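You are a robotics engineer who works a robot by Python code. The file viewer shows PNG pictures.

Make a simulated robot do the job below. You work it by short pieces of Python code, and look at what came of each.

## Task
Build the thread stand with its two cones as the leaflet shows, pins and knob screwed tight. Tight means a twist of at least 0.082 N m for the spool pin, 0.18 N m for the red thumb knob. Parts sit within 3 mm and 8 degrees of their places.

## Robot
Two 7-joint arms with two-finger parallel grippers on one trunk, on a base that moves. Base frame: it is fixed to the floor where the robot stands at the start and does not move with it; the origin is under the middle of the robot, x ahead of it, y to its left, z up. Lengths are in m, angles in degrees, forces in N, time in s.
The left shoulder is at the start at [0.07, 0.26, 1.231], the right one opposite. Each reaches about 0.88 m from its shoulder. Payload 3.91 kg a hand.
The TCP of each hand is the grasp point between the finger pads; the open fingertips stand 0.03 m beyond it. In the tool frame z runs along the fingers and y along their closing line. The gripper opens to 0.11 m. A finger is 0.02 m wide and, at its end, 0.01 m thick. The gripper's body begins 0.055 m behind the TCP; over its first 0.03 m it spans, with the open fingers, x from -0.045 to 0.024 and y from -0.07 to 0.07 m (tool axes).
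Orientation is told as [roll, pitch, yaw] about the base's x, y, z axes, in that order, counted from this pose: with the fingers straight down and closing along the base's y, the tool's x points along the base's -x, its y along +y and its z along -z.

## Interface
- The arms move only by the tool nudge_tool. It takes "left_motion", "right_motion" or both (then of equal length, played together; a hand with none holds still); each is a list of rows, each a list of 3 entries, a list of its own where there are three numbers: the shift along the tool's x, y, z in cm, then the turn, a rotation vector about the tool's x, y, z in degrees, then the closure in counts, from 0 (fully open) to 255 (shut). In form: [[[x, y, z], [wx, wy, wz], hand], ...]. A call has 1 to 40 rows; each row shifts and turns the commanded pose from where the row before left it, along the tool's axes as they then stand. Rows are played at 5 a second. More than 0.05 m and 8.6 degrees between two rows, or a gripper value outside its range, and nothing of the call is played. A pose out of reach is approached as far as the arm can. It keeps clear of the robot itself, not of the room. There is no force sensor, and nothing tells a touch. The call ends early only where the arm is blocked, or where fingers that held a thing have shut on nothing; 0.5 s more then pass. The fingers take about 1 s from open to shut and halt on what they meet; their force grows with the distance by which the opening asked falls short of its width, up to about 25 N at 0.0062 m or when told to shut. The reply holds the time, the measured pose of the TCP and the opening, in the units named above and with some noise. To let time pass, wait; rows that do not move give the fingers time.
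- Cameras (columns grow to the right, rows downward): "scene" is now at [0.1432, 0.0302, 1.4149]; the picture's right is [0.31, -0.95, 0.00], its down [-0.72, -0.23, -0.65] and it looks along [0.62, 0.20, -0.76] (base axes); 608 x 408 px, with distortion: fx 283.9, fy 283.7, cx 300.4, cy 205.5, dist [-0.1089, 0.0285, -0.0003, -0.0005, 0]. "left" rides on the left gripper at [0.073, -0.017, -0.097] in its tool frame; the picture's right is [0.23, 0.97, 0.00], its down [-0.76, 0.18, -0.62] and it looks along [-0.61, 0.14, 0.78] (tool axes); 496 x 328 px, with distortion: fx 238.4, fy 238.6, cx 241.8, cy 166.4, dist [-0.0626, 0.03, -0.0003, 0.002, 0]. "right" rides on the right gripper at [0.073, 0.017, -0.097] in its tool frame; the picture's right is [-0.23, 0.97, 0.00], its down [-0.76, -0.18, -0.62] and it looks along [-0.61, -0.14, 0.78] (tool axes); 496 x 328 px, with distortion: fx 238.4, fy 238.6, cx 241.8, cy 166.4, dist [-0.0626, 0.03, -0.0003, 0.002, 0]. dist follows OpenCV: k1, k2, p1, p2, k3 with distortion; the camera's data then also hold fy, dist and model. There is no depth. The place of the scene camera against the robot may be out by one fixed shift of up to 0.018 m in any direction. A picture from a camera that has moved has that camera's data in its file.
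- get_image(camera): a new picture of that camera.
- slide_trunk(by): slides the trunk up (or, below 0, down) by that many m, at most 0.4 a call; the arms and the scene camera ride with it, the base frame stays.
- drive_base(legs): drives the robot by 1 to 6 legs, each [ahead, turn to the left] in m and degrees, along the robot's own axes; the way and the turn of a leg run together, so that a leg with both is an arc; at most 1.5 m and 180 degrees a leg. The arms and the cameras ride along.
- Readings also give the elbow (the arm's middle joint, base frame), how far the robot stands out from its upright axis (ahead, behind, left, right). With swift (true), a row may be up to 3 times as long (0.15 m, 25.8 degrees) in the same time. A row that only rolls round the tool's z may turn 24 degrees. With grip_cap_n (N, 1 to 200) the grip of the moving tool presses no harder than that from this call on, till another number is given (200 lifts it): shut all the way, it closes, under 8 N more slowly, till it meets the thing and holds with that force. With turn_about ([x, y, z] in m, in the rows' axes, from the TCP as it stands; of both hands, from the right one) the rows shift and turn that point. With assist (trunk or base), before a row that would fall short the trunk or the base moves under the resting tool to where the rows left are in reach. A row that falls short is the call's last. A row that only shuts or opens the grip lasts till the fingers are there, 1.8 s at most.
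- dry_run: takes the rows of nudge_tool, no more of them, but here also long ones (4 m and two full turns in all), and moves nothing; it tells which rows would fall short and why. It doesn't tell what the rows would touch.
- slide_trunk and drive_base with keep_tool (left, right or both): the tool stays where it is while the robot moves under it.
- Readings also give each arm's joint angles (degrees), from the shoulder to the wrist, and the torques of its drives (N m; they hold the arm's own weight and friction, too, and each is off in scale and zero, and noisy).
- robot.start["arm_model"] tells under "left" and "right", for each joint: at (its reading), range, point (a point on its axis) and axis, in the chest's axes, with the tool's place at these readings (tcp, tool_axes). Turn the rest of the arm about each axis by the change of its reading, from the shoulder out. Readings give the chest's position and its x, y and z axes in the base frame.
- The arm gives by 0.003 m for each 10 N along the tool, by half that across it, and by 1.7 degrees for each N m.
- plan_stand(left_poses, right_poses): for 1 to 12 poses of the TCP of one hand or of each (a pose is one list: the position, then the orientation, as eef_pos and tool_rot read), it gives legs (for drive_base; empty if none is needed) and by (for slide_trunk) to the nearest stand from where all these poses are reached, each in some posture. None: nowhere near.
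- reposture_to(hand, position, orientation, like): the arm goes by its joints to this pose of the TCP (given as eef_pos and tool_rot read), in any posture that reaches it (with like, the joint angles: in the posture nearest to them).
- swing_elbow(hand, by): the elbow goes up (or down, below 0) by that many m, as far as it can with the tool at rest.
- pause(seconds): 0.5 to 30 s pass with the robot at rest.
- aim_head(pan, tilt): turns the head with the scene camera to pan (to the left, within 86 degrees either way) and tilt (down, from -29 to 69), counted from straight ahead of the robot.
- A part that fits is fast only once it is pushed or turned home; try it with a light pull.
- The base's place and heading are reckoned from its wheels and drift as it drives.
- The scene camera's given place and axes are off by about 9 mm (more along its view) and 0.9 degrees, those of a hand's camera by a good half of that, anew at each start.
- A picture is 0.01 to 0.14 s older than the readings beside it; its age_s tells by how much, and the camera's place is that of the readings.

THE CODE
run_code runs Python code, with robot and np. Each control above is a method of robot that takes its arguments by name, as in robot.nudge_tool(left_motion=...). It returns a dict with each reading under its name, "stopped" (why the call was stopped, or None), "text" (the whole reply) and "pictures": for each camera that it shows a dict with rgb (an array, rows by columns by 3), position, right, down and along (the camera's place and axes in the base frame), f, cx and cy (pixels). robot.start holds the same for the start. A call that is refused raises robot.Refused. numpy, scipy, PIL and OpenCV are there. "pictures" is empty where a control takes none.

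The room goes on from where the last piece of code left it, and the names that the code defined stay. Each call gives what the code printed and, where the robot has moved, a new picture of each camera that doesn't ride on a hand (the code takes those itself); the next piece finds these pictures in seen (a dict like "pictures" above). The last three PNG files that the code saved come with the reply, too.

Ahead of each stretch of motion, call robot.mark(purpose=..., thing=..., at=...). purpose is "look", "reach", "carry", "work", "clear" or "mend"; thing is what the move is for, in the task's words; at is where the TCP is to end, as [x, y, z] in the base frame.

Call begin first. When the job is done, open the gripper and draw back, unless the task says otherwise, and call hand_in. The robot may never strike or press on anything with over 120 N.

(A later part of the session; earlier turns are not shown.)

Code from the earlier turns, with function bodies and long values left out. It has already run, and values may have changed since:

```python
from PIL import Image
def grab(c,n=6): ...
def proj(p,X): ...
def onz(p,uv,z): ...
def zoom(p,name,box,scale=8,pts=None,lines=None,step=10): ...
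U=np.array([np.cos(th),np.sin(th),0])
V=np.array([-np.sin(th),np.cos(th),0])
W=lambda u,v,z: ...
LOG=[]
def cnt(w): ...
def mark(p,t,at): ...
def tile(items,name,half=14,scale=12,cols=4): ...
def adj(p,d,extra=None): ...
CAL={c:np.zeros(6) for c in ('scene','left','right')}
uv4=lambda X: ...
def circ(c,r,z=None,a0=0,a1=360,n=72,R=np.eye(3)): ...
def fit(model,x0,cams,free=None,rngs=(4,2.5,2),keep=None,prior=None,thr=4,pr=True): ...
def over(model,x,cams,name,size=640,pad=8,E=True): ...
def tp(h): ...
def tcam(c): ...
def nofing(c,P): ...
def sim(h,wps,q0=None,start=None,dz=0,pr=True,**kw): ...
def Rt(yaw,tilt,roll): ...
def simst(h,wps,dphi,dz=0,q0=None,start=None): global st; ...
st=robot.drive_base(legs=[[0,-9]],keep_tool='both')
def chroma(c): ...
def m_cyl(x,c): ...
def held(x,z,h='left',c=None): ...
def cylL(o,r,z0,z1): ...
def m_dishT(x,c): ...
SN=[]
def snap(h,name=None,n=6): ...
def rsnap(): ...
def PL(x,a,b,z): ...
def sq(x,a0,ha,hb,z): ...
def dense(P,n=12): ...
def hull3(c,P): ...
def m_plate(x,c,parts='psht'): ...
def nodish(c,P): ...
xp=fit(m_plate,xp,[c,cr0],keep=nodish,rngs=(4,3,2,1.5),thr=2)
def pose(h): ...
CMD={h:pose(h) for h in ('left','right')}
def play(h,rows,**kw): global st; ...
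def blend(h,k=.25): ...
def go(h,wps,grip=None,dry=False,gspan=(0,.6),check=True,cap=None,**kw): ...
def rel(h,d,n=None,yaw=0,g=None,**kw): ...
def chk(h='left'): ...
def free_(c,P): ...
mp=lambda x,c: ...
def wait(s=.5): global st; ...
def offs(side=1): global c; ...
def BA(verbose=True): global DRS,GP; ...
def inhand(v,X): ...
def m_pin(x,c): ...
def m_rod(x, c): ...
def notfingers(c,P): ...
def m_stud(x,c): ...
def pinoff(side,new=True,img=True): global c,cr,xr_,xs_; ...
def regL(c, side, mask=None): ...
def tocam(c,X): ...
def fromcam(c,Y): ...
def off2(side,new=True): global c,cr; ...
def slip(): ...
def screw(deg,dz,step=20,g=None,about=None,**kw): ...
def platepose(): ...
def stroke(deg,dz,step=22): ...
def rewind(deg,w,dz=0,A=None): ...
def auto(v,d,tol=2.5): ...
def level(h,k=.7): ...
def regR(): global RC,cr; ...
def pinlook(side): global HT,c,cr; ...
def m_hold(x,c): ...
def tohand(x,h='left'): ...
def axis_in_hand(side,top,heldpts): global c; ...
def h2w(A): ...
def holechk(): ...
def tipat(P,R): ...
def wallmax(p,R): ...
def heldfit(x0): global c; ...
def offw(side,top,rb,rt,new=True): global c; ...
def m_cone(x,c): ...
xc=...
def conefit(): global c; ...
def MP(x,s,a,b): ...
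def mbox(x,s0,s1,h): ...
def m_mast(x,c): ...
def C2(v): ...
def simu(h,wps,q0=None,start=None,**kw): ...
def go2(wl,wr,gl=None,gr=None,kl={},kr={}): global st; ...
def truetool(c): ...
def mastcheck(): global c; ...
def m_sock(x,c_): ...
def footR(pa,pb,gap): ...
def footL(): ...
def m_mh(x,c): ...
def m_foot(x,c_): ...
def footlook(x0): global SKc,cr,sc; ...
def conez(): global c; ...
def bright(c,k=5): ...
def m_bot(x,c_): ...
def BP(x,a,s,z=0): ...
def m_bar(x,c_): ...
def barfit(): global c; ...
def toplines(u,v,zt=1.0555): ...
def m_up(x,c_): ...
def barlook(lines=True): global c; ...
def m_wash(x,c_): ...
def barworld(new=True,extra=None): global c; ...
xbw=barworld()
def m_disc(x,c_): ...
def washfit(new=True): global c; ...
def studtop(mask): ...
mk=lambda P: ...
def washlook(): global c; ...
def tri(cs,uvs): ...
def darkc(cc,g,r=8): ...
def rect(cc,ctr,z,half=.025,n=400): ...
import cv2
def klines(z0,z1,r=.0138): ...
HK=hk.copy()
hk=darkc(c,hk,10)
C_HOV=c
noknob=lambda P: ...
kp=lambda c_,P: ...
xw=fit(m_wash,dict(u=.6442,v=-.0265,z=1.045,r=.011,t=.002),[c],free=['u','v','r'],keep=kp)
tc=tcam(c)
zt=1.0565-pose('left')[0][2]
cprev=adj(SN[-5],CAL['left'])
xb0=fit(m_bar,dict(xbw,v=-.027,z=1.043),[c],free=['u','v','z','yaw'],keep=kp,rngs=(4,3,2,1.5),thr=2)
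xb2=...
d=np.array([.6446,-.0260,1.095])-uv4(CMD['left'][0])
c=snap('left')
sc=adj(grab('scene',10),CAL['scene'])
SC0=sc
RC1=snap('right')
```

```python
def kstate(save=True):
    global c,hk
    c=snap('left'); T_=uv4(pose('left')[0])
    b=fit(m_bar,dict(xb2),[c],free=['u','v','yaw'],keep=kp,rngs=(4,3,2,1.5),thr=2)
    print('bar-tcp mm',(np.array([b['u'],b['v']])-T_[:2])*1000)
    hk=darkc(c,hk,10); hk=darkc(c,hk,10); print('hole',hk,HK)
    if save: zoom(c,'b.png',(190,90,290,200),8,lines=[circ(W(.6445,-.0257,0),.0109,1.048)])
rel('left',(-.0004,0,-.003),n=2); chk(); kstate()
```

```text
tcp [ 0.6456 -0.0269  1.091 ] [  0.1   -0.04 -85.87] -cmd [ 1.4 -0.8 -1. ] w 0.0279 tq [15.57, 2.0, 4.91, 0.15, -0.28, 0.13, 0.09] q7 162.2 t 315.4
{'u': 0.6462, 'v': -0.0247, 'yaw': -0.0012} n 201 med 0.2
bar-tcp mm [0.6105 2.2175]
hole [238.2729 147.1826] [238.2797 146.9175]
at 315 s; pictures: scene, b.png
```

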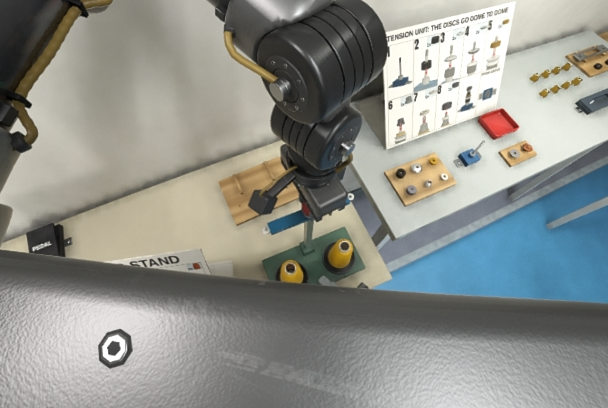

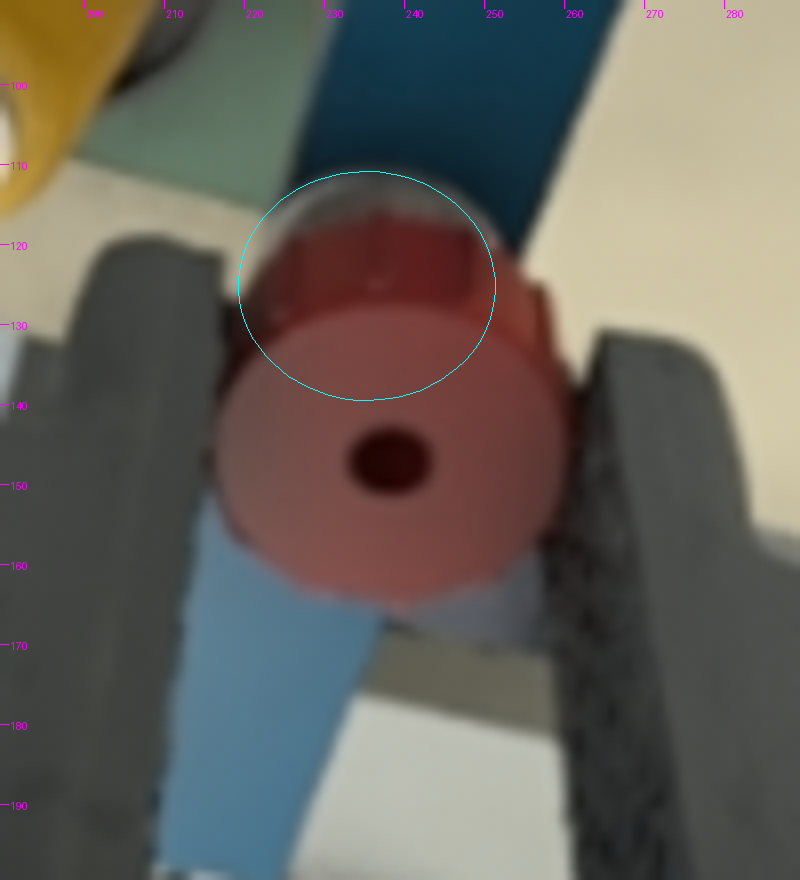

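```python
def kstate(save=True):
    global c,hk
    c=snap('left'); T_=uv4(pose('left')[0])
    b=fit(m_bar,dict(xb2),[c],free=['u','v','z','yaw'],keep=kp,rngs=(4,3,2,1.5),thr=2)
    print('bar-tcp mm',(np.array([b['u'],b['v'],b['z']])-T_)*1000)
    hk=darkc(c,hk,10); hk=darkc(c,hk,10); print('hole',hk,HK)
    if save: zoom(c,'b.png',(190,90,290,200),8,lines=[circ(W(.6445,-.0257,0),.0109,1.048)])
kstate(False)
rel('left',(.0002,.0003,-.005),n=3); chk(); kstate()
sc=adj(grab('scene',10),CAL['scene']); sc['h']='scene'
def shift(a,b,box):
    x0,y0,x1,y1=box; f=lambda p:cv2.cvtColor(p['rgb'][y0:y1,x0:x1],cv2.COLOR_RGB2GRAY).astype(np.float32)
    return cv2.findTransformECC(f(a),f(b),np.eye(2,3,dtype=np.float32),cv2.MOTION_TRANSLATION,(3,60,1e-5),None,1)[1][:,2]
print('bar shift in scene px',shift(SC0,sc,(258,217,285,240)))
```

```text
{'u': 0.6461, 'v': -0.0247, 'z': 1.0466, 'yaw': -0.0013} n 202 med 0.19
bar-tcp mm [  0.5074   2.218  -44.4109]
hole [238.2662 147.1868] [238.2797 146.9175]
tcp [ 0.6446 -0.0252  1.0864] [  0.12  -0.05 -85.88] -cmd [ 0.2  0.5 -0.6] w 0.0279 tq [15.64, 2.73, 5.56, 0.49, -0.15, 0.08, 0.03] q7 162.2 t 316.3
{'u': 0.6453, 'v': -0.0236, 'z': 1.0464, 'yaw': -0.0012} n 208 med 0.11
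bar-tcp mm [  0.7092   1.5785 -39.9531]
hole [238.2666 147.183 ] [238.2797 146.9175]
bar shift in scene px [-0.1788 -0.0894]
at 316 s; pictures: scene, b.png
```

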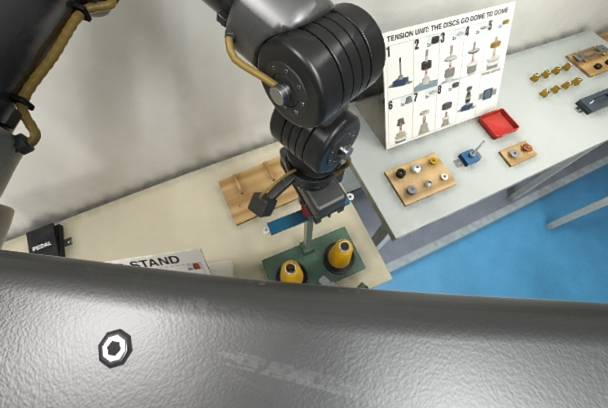

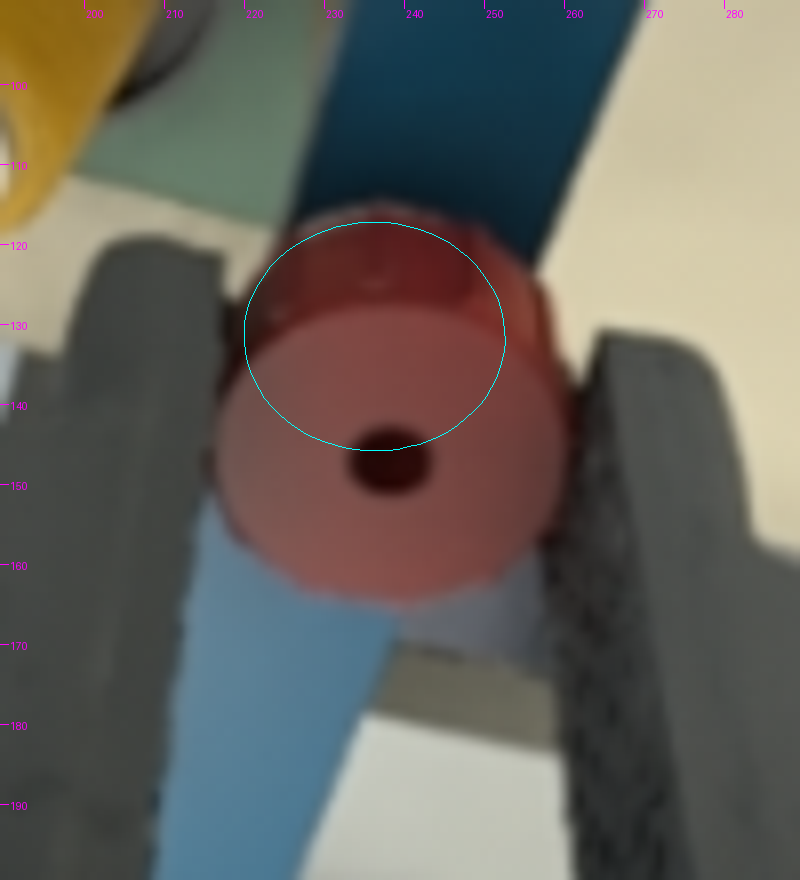

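```python
rel('left',(.0001,.0001,-.004),n=3); chk(); kstate()
sc=adj(grab('scene',10),CAL['scene']); sc['h']='scene'
print('bar shift in scene px',shift(SC0,sc,(258,217,285,240)),'ref',shift(SC0,sc,(275,255,310,282)))
print(uv4(CMD['left'][0]))
```

```text
tcp [ 0.6447 -0.0261  1.0843] [  0.12   0.02 -85.91] -cmd [ 0.2 -0.4  1.4] w 0.0279 tq [15.82, 1.05, 5.75, 0.44, -0.15, 0.1, 0.22] q7 161.9 t 317.2
{'u': 0.6442, 'v': -0.0251, 'z': 1.0462, 'yaw': -0.0013} n 211 med 0.12
bar-tcp mm [ -0.5087   1.001  -38.1066]
hole [238.2428 147.2262] [238.2797 146.9175]
bar shift in scene px [ 0.47   -0.1336] ref [-0.042  -0.1347]
[ 0.6445 -0.0256  1.083 ]
at 317 s; pictures: scene, b.png
```

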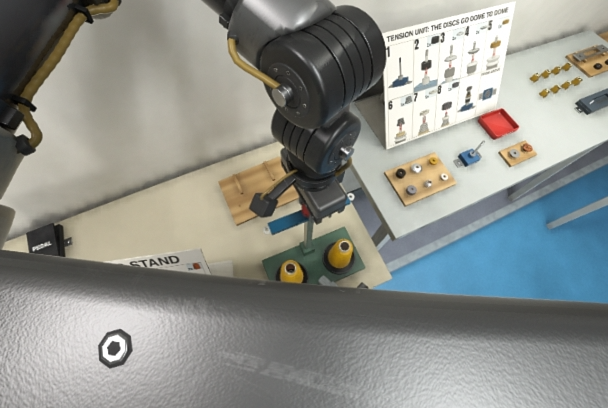

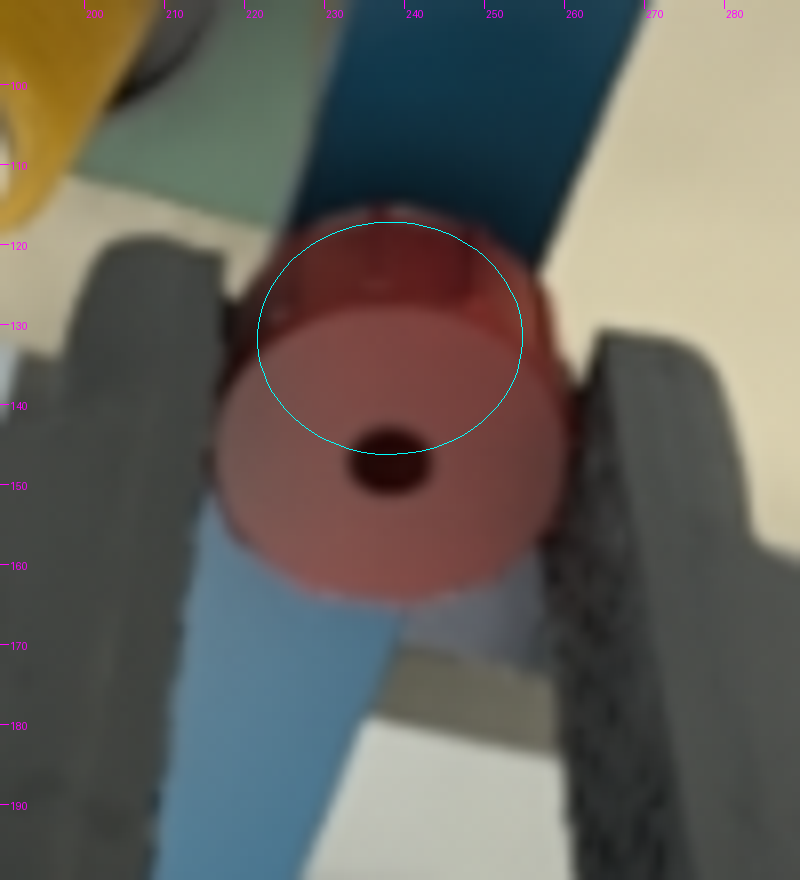

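```python
mark('work','red thumb knob',W(.6445,-.0256,1.0805))
screw(322,.001,step=18); chk()
def byaw(): 
    return (st['left_tool_rot'][2]-18)
kstate()
Image.fromarray(c['rgb']).resize((992,656),Image.BICUBIC).save('a.png')
sc=adj(grab('scene',10),CAL['scene']); sc['h']='scene'; zoom(sc,'c.png',(255,160,365,290),7)
print(uv4(CMD['left'][0]))
```

```text
tcp [ 0.6447 -0.0253  1.0836] [ -0.13  -0.07 -48.19] -cmd [0.1 0.3 1.6] w 0.0279 tq [14.51, 2.68, 2.42, 1.02, -0.35, 0.17, 0.06] q7 -160.1 t 321.2
{'u': 0.6448, 'v': -0.0232, 'z': 1.0435, 'yaw': -0.0077} n 223 med 0.1
bar-tcp mm [  0.0598   2.0703 -40.104 ]
hole [238.2302 147.4649] [238.2797 146.9175]
[ 0.6445 -0.0256  1.082 ]
at 321 s; pictures: scene, b.png, a.png, c.png
```

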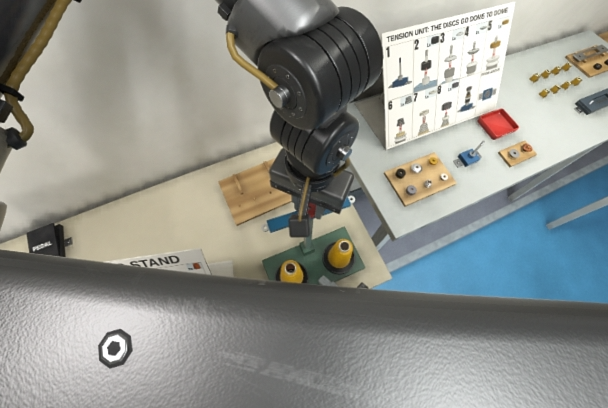

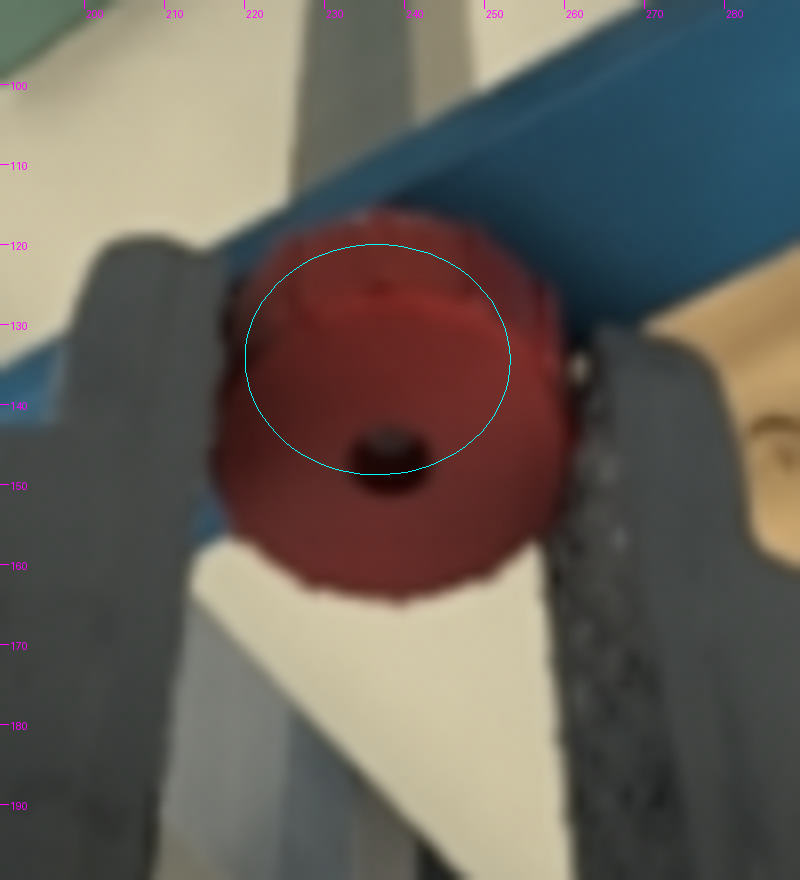

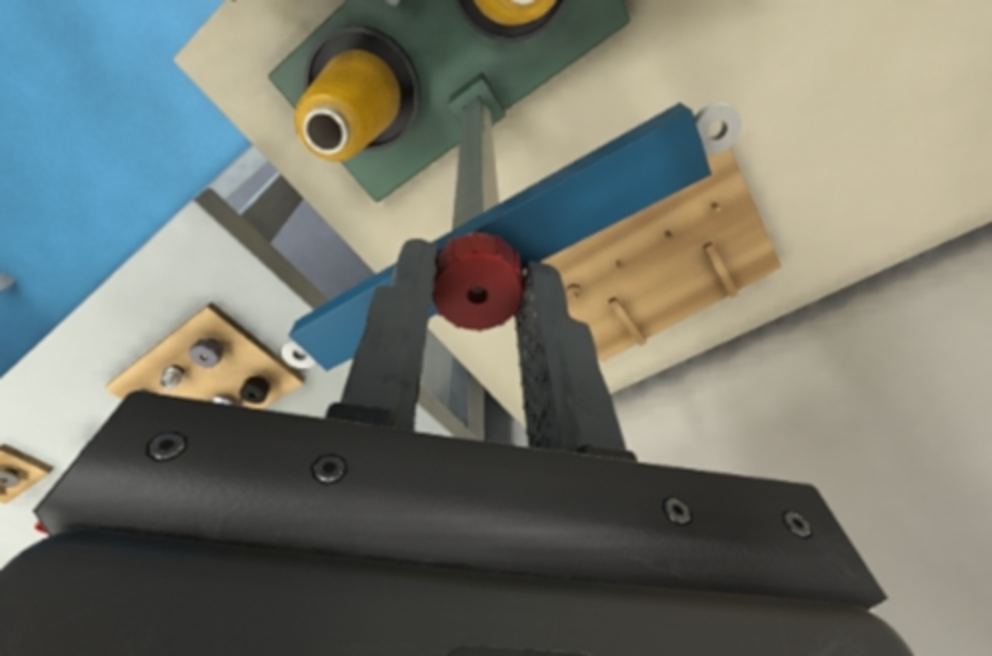

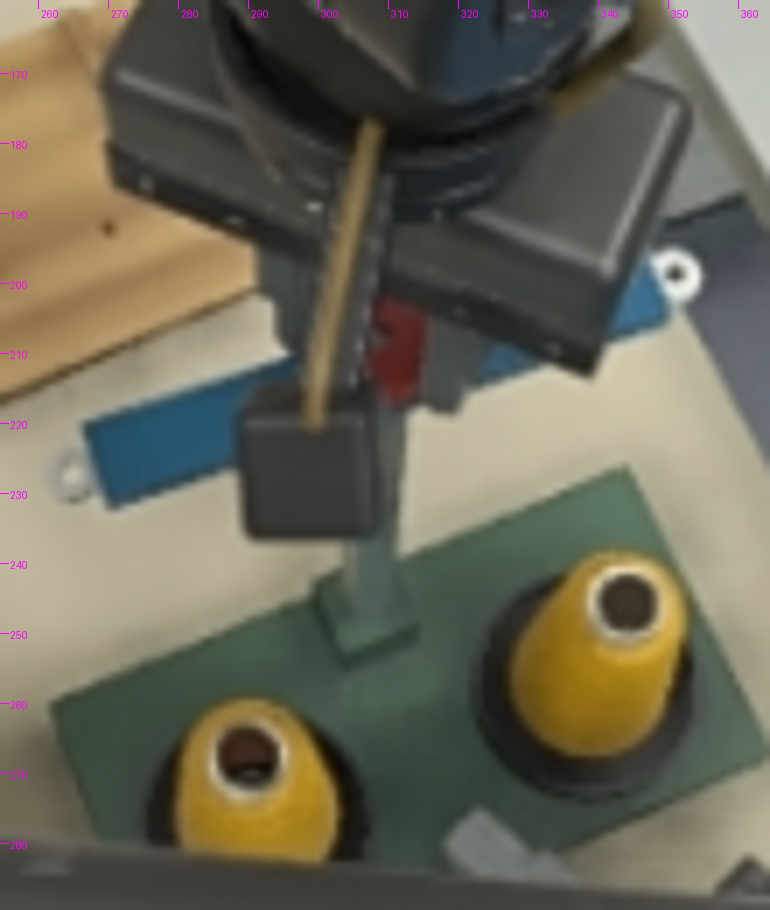

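```python
print(robot.start['arm_model']['left']['joints'][6] if 'joints' in robot.start['arm_model']['left'] else robot.start['arm_model']['left'])
print(xp); print(xc)
print(max(L['left_joint angles'][6] for L in LOG if 'left_joint angles' in L),min(L['left_joint angles'][6] for L in LOG if 'left_joint angles' in L))
g=cnt(.038); print(robot.dry_run(left_motion=[[[0,0,0],[0,0,-330/14],g]]*14)['text'])
r2=snap('right'); Image.fromarray(np.hstack([RC1['rgb'],r2['rgb']])).resize((1984,656),Image.BICUBIC).save('a.png')
print('plate shift',shift(SC0,sc,(255,255,310,282)),shift(SC0,sc,(322,225,370,275)))
```

```text
{'at': [111.54, 44.39, -109.25, 99.64, -83.65, 14.37, 143.5], 'range': [[-66.0, 170.0], [-23.0, 147.0], [-147.0, 147.0], [2.0, 144.0], [-84.0, 84.0], [-115.0, 115.0], [-172.0, 172.0]], 'point': [[0.0698, 0.1876, 0.0001], [0.0698, 0.26, 0.0001], [0.1452, 0.3394, 0.0299], [0.3441, 0.5037, 0.0975], [0.5106, 0.3401, 0.0803], [0.5261, 0.3515, 0.0052], [0.5261, 0.3516, -0.0498]], 'axis': [[0.0, -1.0, -0.0001], [-0.3674, -0.0001, 0.9301], [-0.6647, -0.6995, -0.2626], [0.1323, 0.2358, -0.9628], [-0.7784, -0.5766, -0.2482], [-0.5952, 0.8035, 0.0001], [0.0, -0.0001, 1.0]], 'slides': [False, False, False, False, False, False, False], 'tcp': [0.5261, 0.3516, -0.1848], 'tool_axes': [[-1.0, -0.0004, 0.0], [-0.0004, 1.0, 0.0001], [0.0, 0.0001, -1.0]]}
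{'u': np.float64(0.6018194390259929), 'v': np.float64(-0.025815677307790805), 'yaw': np.float64(-0.0015748045340462794), 'z': np.float64(0.7918912177216174), 'th': np.float64(0.011213670007122561), 'a': np.float64(0.11825725150576281), 'b': np.float64(0.0609321734038975), 'su': np.float64(0.042486773283936054), 's': np.float64(0.014636070645897331), 'sh': np.float64(0.03270970183609338), 'hs': np.float64(0.007156679072837709), 'tu': np.float64(-0.01178742811850952), 'tv': np.float64(0.06459470991238138), 'tz': np.float64(0.01529444455671442)}
{'u': np.float64(0.7242591031394858), 'v': np.float64(0.008373503723700198), 'z1': np.float64(0.890913764519833), 'hb': np.float64(0.10102883333303952), 'rb': np.float64(0.02791109204278342), 'ht': np.float64(0.014293949200962594), 'rt': np.float64(0.02059096512919911), 'ro': 0.012, 'ri': np.float64(0.009876207657898328)}
171.6 -172.3
every row is in reach
plate shift [-0.025  -0.1799] [-0.1797 -0.1486]
at 321 s; pictures: scene, a.png
```

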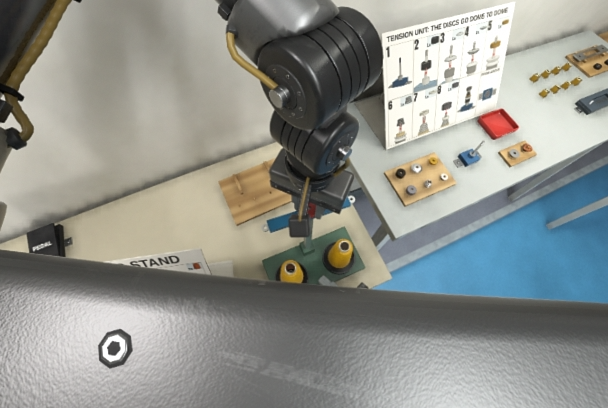

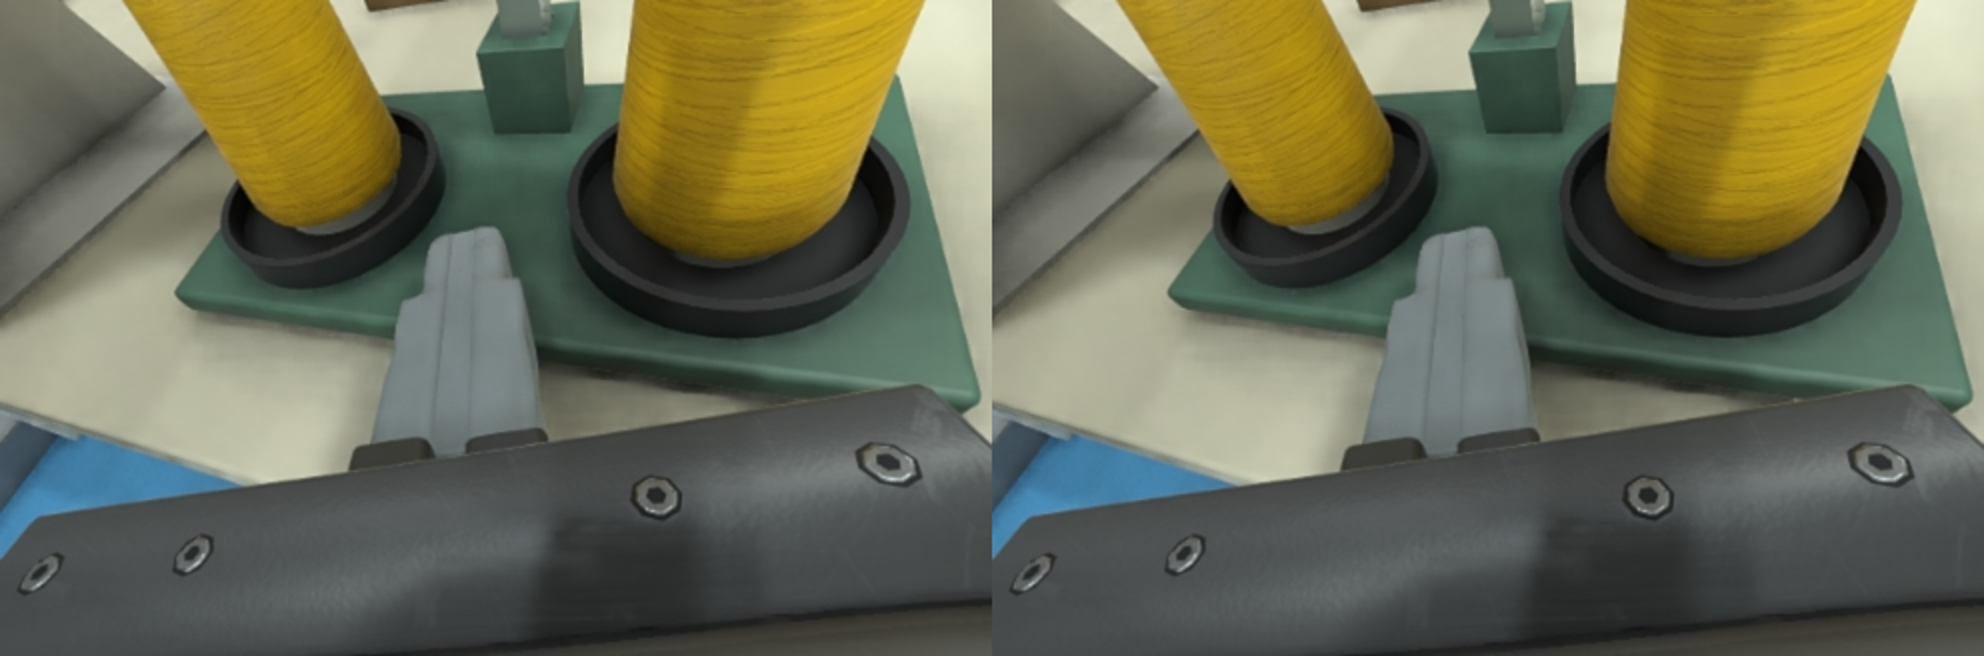

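```python
rewind(328,.036,dz=-.0015); chk(); kstate(); Image.open('b.png').save('a.png')
assert np.linalg.norm(hk-HK)<4
stroke(328,.0011); kstate(); print(uv4(CMD['left'][0]))
```

```text
tcp [ 0.6447 -0.0259  1.0825] [  0.12  -0.05 -79.72] -cmd [ 0.1 -0.2 -0.9] w 0.0358 tq [17.11, 2.15, 5.32, -0.04, -0.14, 0.38, 0.05] q7 168.2 t 325.3
{'u': 0.6449, 'v': -0.025, 'z': 1.0448, 'yaw': -0.0077} n 230 med 0.09
bar-tcp mm [  0.1559   0.8607 -37.6534]
hole [238.2574 149.2155] [238.2797 146.9175]
tcp [ 0.6441 -0.0246  1.081 ] [ -0.17  -0.19 -48.13] -cmd [-0.5  1.1 -1.3] w 0.0284 tq [15.37, 2.71, 4.32, 1.3, -0.09, 0.24, -0.04] q7 -159.7 t 329.4
{'u': 0.6444, 'v': -0.0242, 'z': 1.0439, 'yaw': -0.008} n 211 med 0.18
bar-tcp mm [  0.2526   0.4163 -37.0744]
hole [237.8708 149.48  ] [238.2797 146.9175]
[ 0.6445 -0.0256  1.0824]
at 329 s; pictures: scene, a.png, b.png
```

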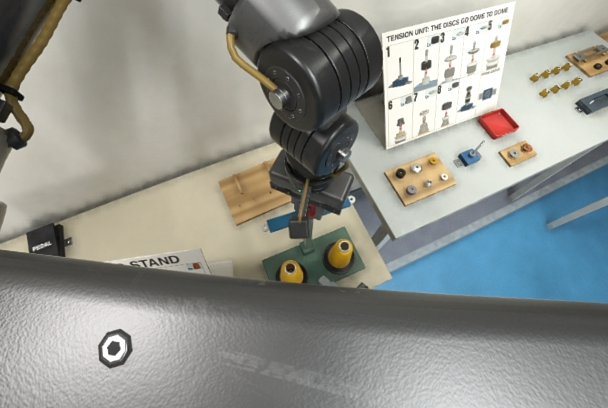

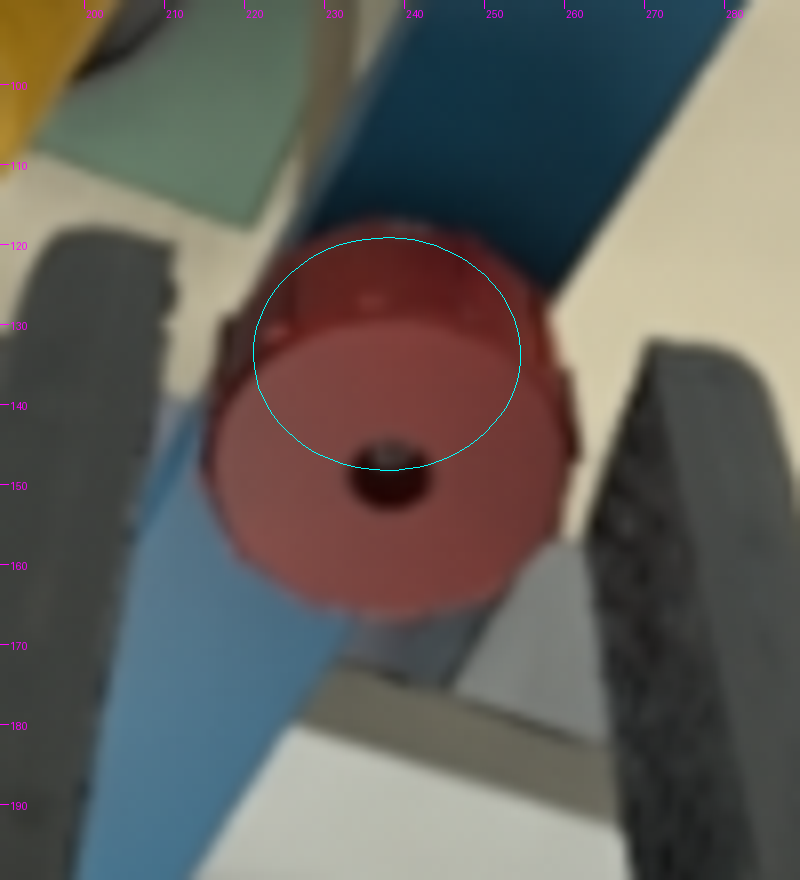

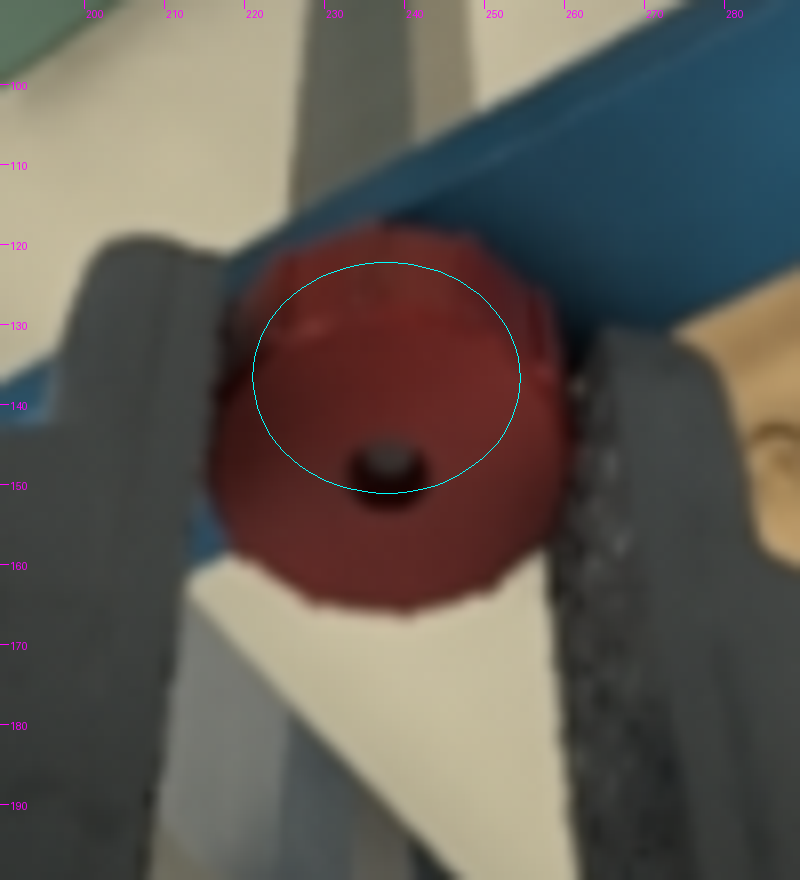

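```python
rewind(329.5,.036,dz=-.0012); chk()
stroke(329.5,.0011); kstate(); print(uv4(CMD['left'][0]))
```

```text
tcp [ 0.6444 -0.0258  1.0823] [  0.15  -0.18 -78.18] -cmd [-0.1 -0.1 -1.2] w 0.0353 tq [15.54, 1.67, 4.84, 0.56, -0.34, 0.12, 0.01] q7 169.9 t 333.1
tcp [ 0.6439 -0.0258  1.0815] [  0.02  -0.17 -48.05] -cmd [-0.6 -0.1 -1. ] w 0.0288 tq [15.17, 2.66, 4.42, 0.74, -0.21, 0.03, -0.04] q7 -159.7 t 336.9
{'u': 0.6446, 'v': -0.0239, 'z': 1.043, 'yaw': -0.0078} n 219 med 0.09
bar-tcp mm [  0.6978   1.9116 -38.4655]
hole [237.9296 148.5346] [238.2797 146.9175]
[ 0.6445 -0.0256  1.0825]
at 337 s; pictures: scene, b.png
```

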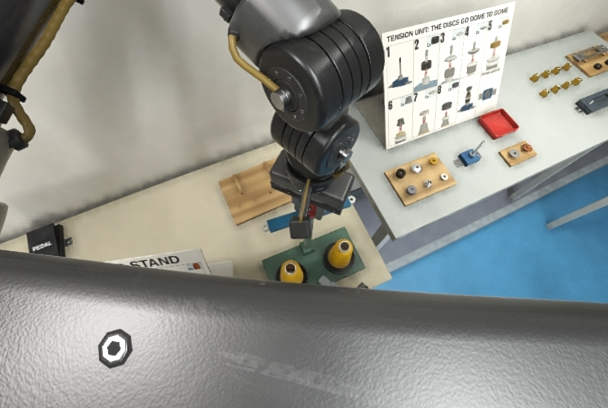

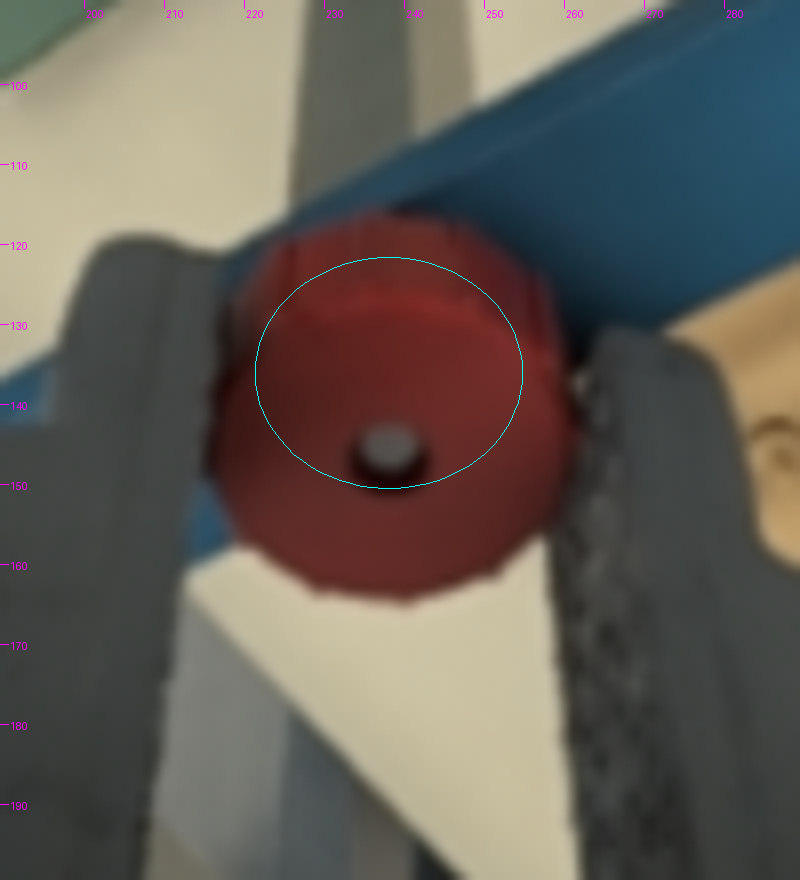

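```python
rewind(304,.036,dz=.0005); chk()
stroke(240,.0008); kstate(); print(uv4(CMD['left'][0]))
r2=snap('right'); Image.fromarray(np.hstack([RC1['rgb'],r2['rgb']])).resize((1984,656),Image.BICUBIC).save('a.png')
```

```text
tcp [ 0.6443 -0.026   1.0802] [   0.22    0.04 -103.57] -cmd [-0.2 -0.3 -1.7] w 0.0358 tq [15.84, 2.25, 5.27, 1.55, -0.23, 0.14, 0.08] q7 144.4 t 340.4
tcp [ 0.6437 -0.0246  1.0799] [-0.21 -0.19 15.99] -cmd [-0.9  1.  -1.2] w 0.0286 tq [15.04, 3.13, 4.58, 1.1, -0.07, 0.3, 0.0] q7 -95.5 t 343.7
{'u': 0.6446, 'v': -0.0257, 'z': 1.0467, 'yaw': -0.0047} n 171 med 0.42
bar-tcp mm [  0.8955  -1.1474 -33.2319]
hole [234.8035 149.0029] [238.2797 146.9175]
[ 0.6445 -0.0256  1.0812]
at 344 s; pictures: scene, b.png, a.png
```

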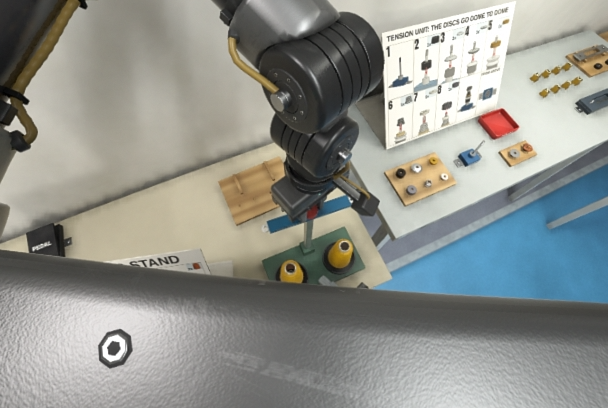

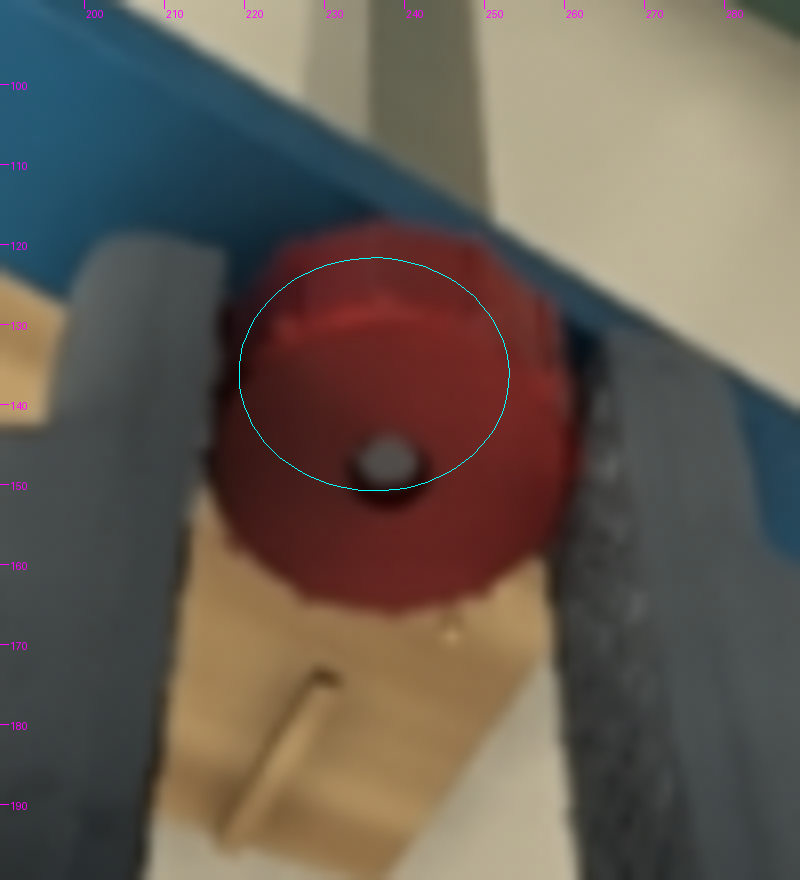

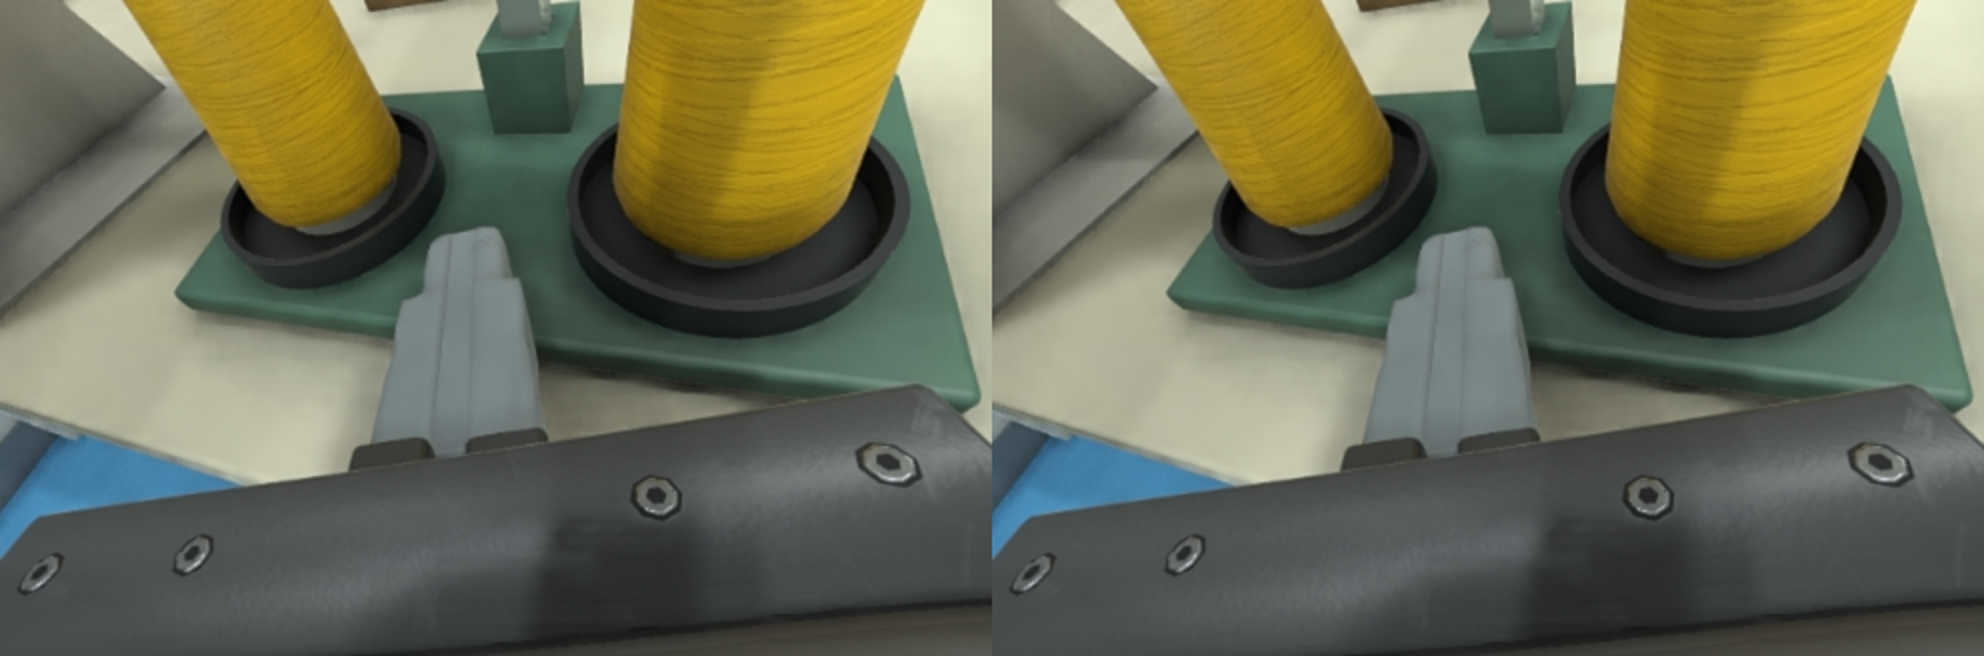

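```python
screw(68,.0002,step=17); chk(); kstate(); Image.open('b.png').save('a.png')
g_=robot.get_image(camera='left'); print([k for k in g_], g_['text'][:300])
```

```text
tcp [ 0.6443 -0.0248  1.0792] [ -0.03  -0.41 -52.07] -cmd [-0.2  0.9 -1.8] w 0.0286 tq [16.0, 2.5, 4.59, 0.46, -0.15, 0.25, 0.04] q7 -163.6 t 344.8
{'u': 0.645, 'v': -0.0239, 'z': 1.0428, 'yaw': -0.0074} n 213 med 0.1
bar-tcp mm [  0.7491   0.9119 -36.4347]
hole [237.8666 150.3207] [238.2797 146.9175]
['stopped', 'text', 'taken', 'pictures'] taken
at 345 s; pictures: scene, b.png, a.png
```

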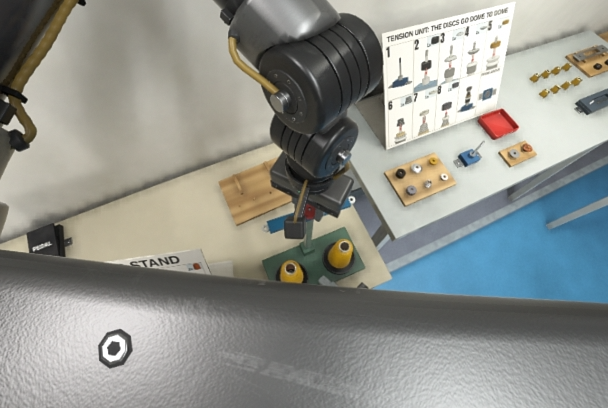

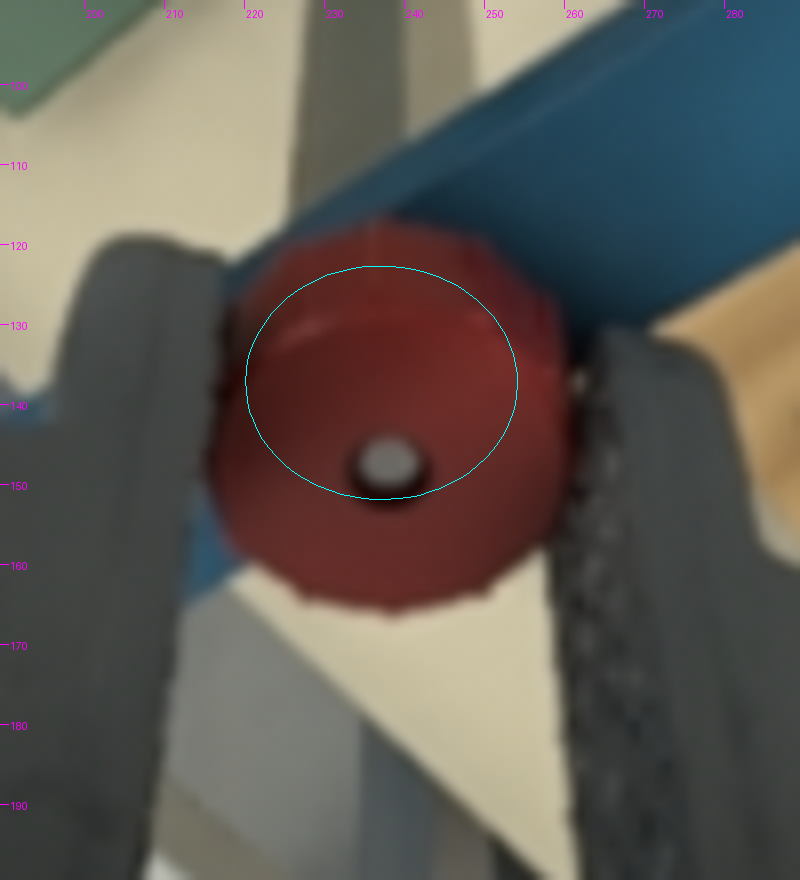

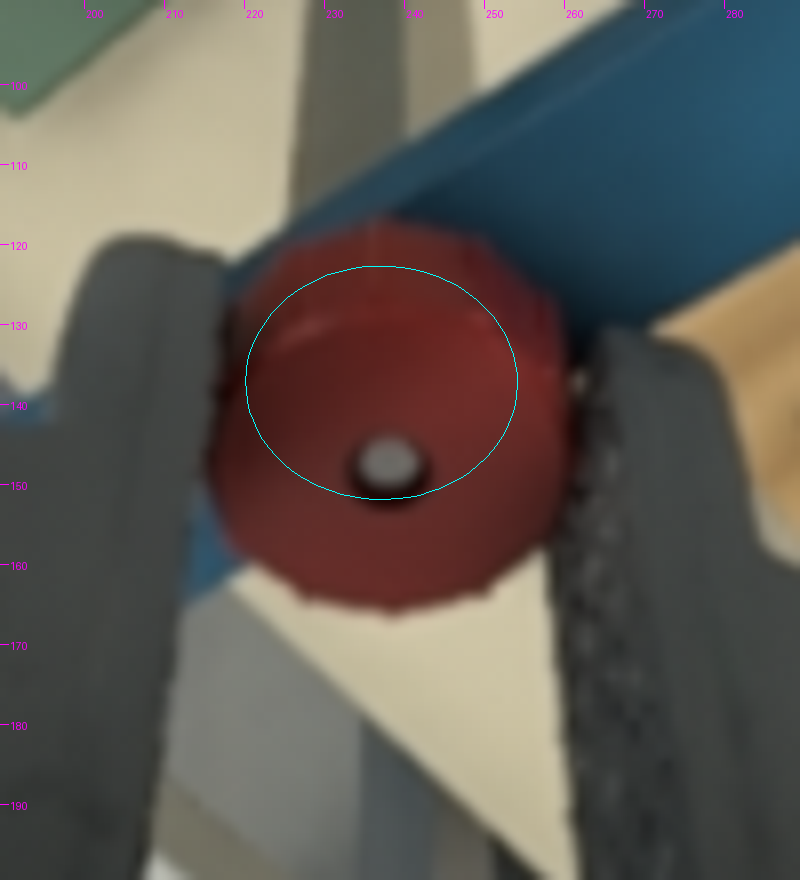

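```python
rewind(301,.036,dz=-.0002); chk(); kstate(); Image.open('b.png').save('a.png')
stroke(125,.00045,step=18); kstate(); TOT=1288+125; KREF=c
```

```text
tcp [ 0.6432 -0.0261  1.0791] [   0.31    0.03 -111.04] -cmd [-1.3 -0.5 -2.1] w 0.036 tq [15.49, 2.49, 5.5, 0.15, -0.07, 0.22, 0.08] q7 137.0 t 348.5
{'u': 0.6446, 'v': -0.0246, 'z': 1.0465, 'yaw': -0.0075} n 232 med 0.15
bar-tcp mm [  1.4213   1.5459 -32.5812]
hole [240.2055 149.9608] [238.2797 146.9175]
tcp [ 0.6447 -0.0263  1.0781] [ -0.19  -0.02 123.88] -cmd [ 0.2 -0.6 -2.7] w 0.0277 tq [16.13, 2.15, 5.69, 0.57, -0.41, 0.21, 0.07] q7 12.0 t 350.7
{'u': 0.6456, 'v': -0.0282, 'z': 1.0451, 'yaw': -0.0086} n 214 med 0.23
bar-tcp mm [  0.875   -1.9437 -32.9897]
hole [240.7307 151.6576] [238.2797 146.9175]
at 351 s; pictures: scene, a.png, b.png
```

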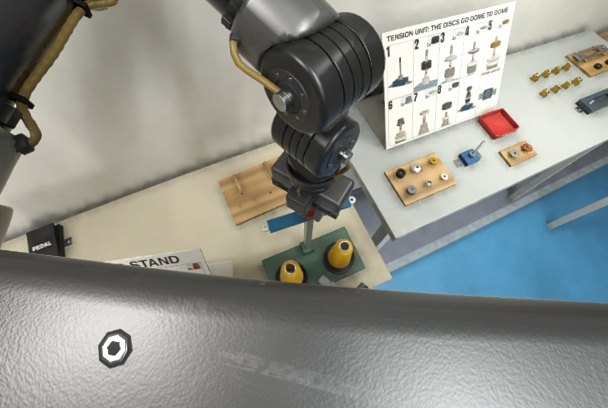

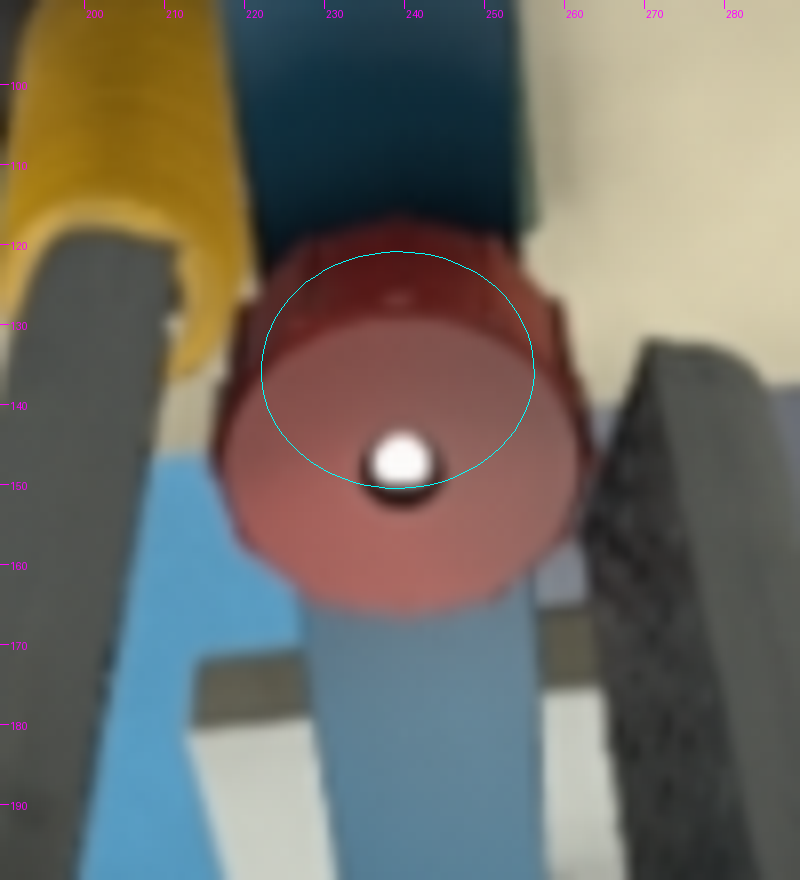

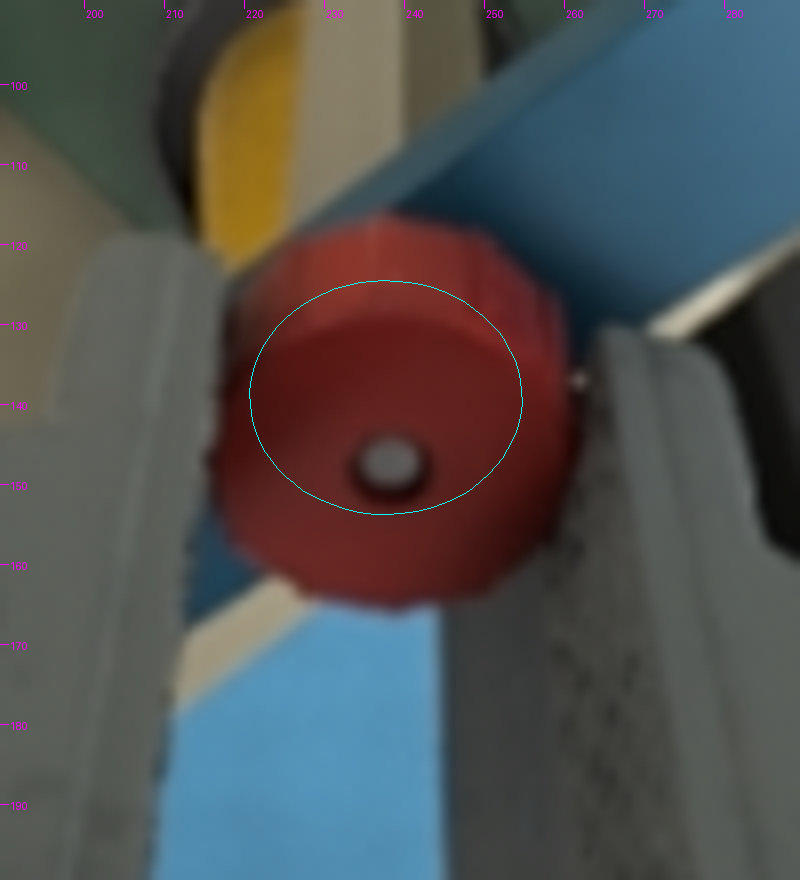

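```python
def ribphase(cc,ctr=(238.2,148.0),z=-.019):
    t=tcam(cc); o=onz(t,ctr,z); a=np.radians(np.arange(-40,20,.5)+0); rr=np.linspace(.0125,.0165,33); out=[]
    a=np.radians(np.arange(-30,30,.5))
    P_=o+rr[None,:,None]*(np.cos(a)[:,None,None]*U+np.sin(a)[:,None,None]*V); q=proj(t,P_.reshape(-1,3)).astype(np.float32)
    im=cv2.remap(cc['rgb'].astype(np.float32),q[:,0].reshape(len(a),-1),q[:,1].reshape(len(a),-1),cv2.INTER_CUBIC)[...,1]
    f=np.clip((im[:,-1:]-im)/(im[:,-1:]-im[:,:1]+1e-6),0,1).sum(1); f=f-np.polyval(np.polyfit(a,f,2),a)
    return np.degrees(np.angle((f*np.exp(12j*a)).sum()))/12
print('phase',ribphase(KREF))
KS=[KREF]
for i in range(5):
    screw(15,.00005,step=7.5); TOT+=15
    c=snap('left'); r2=snap('right'); KS.append(c)
    tq=st['left_joint torques'][6]
    print(TOT,'tq7',tq,'yaw',byaw(),'w',st['left_gripper_width'],'phase',ribphase(c),'plate',shift(RC1,r2,(235,25,300,75)))
    if tq<-.08: break
tile([(k,(238,142)) for k in KS],'a.png',half=32,scale=7,cols=3)
```

```text
phase 14.322921541923407
1428 tq7 0.0 yaw 108.9 w 0.0277 phase -14.367611858071635 plate [-0.0513  0.1206]
1443 tq7 -0.07 yaw 94.1 w 0.0277 phase 11.919573456770408 plate [-0.0809  0.0551]
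1458 tq7 -0.22 yaw 79.1 w 0.0279 phase -13.163116576554229 plate [-0.0801  0.1369]
at 353 s; pictures: scene, a.png
```

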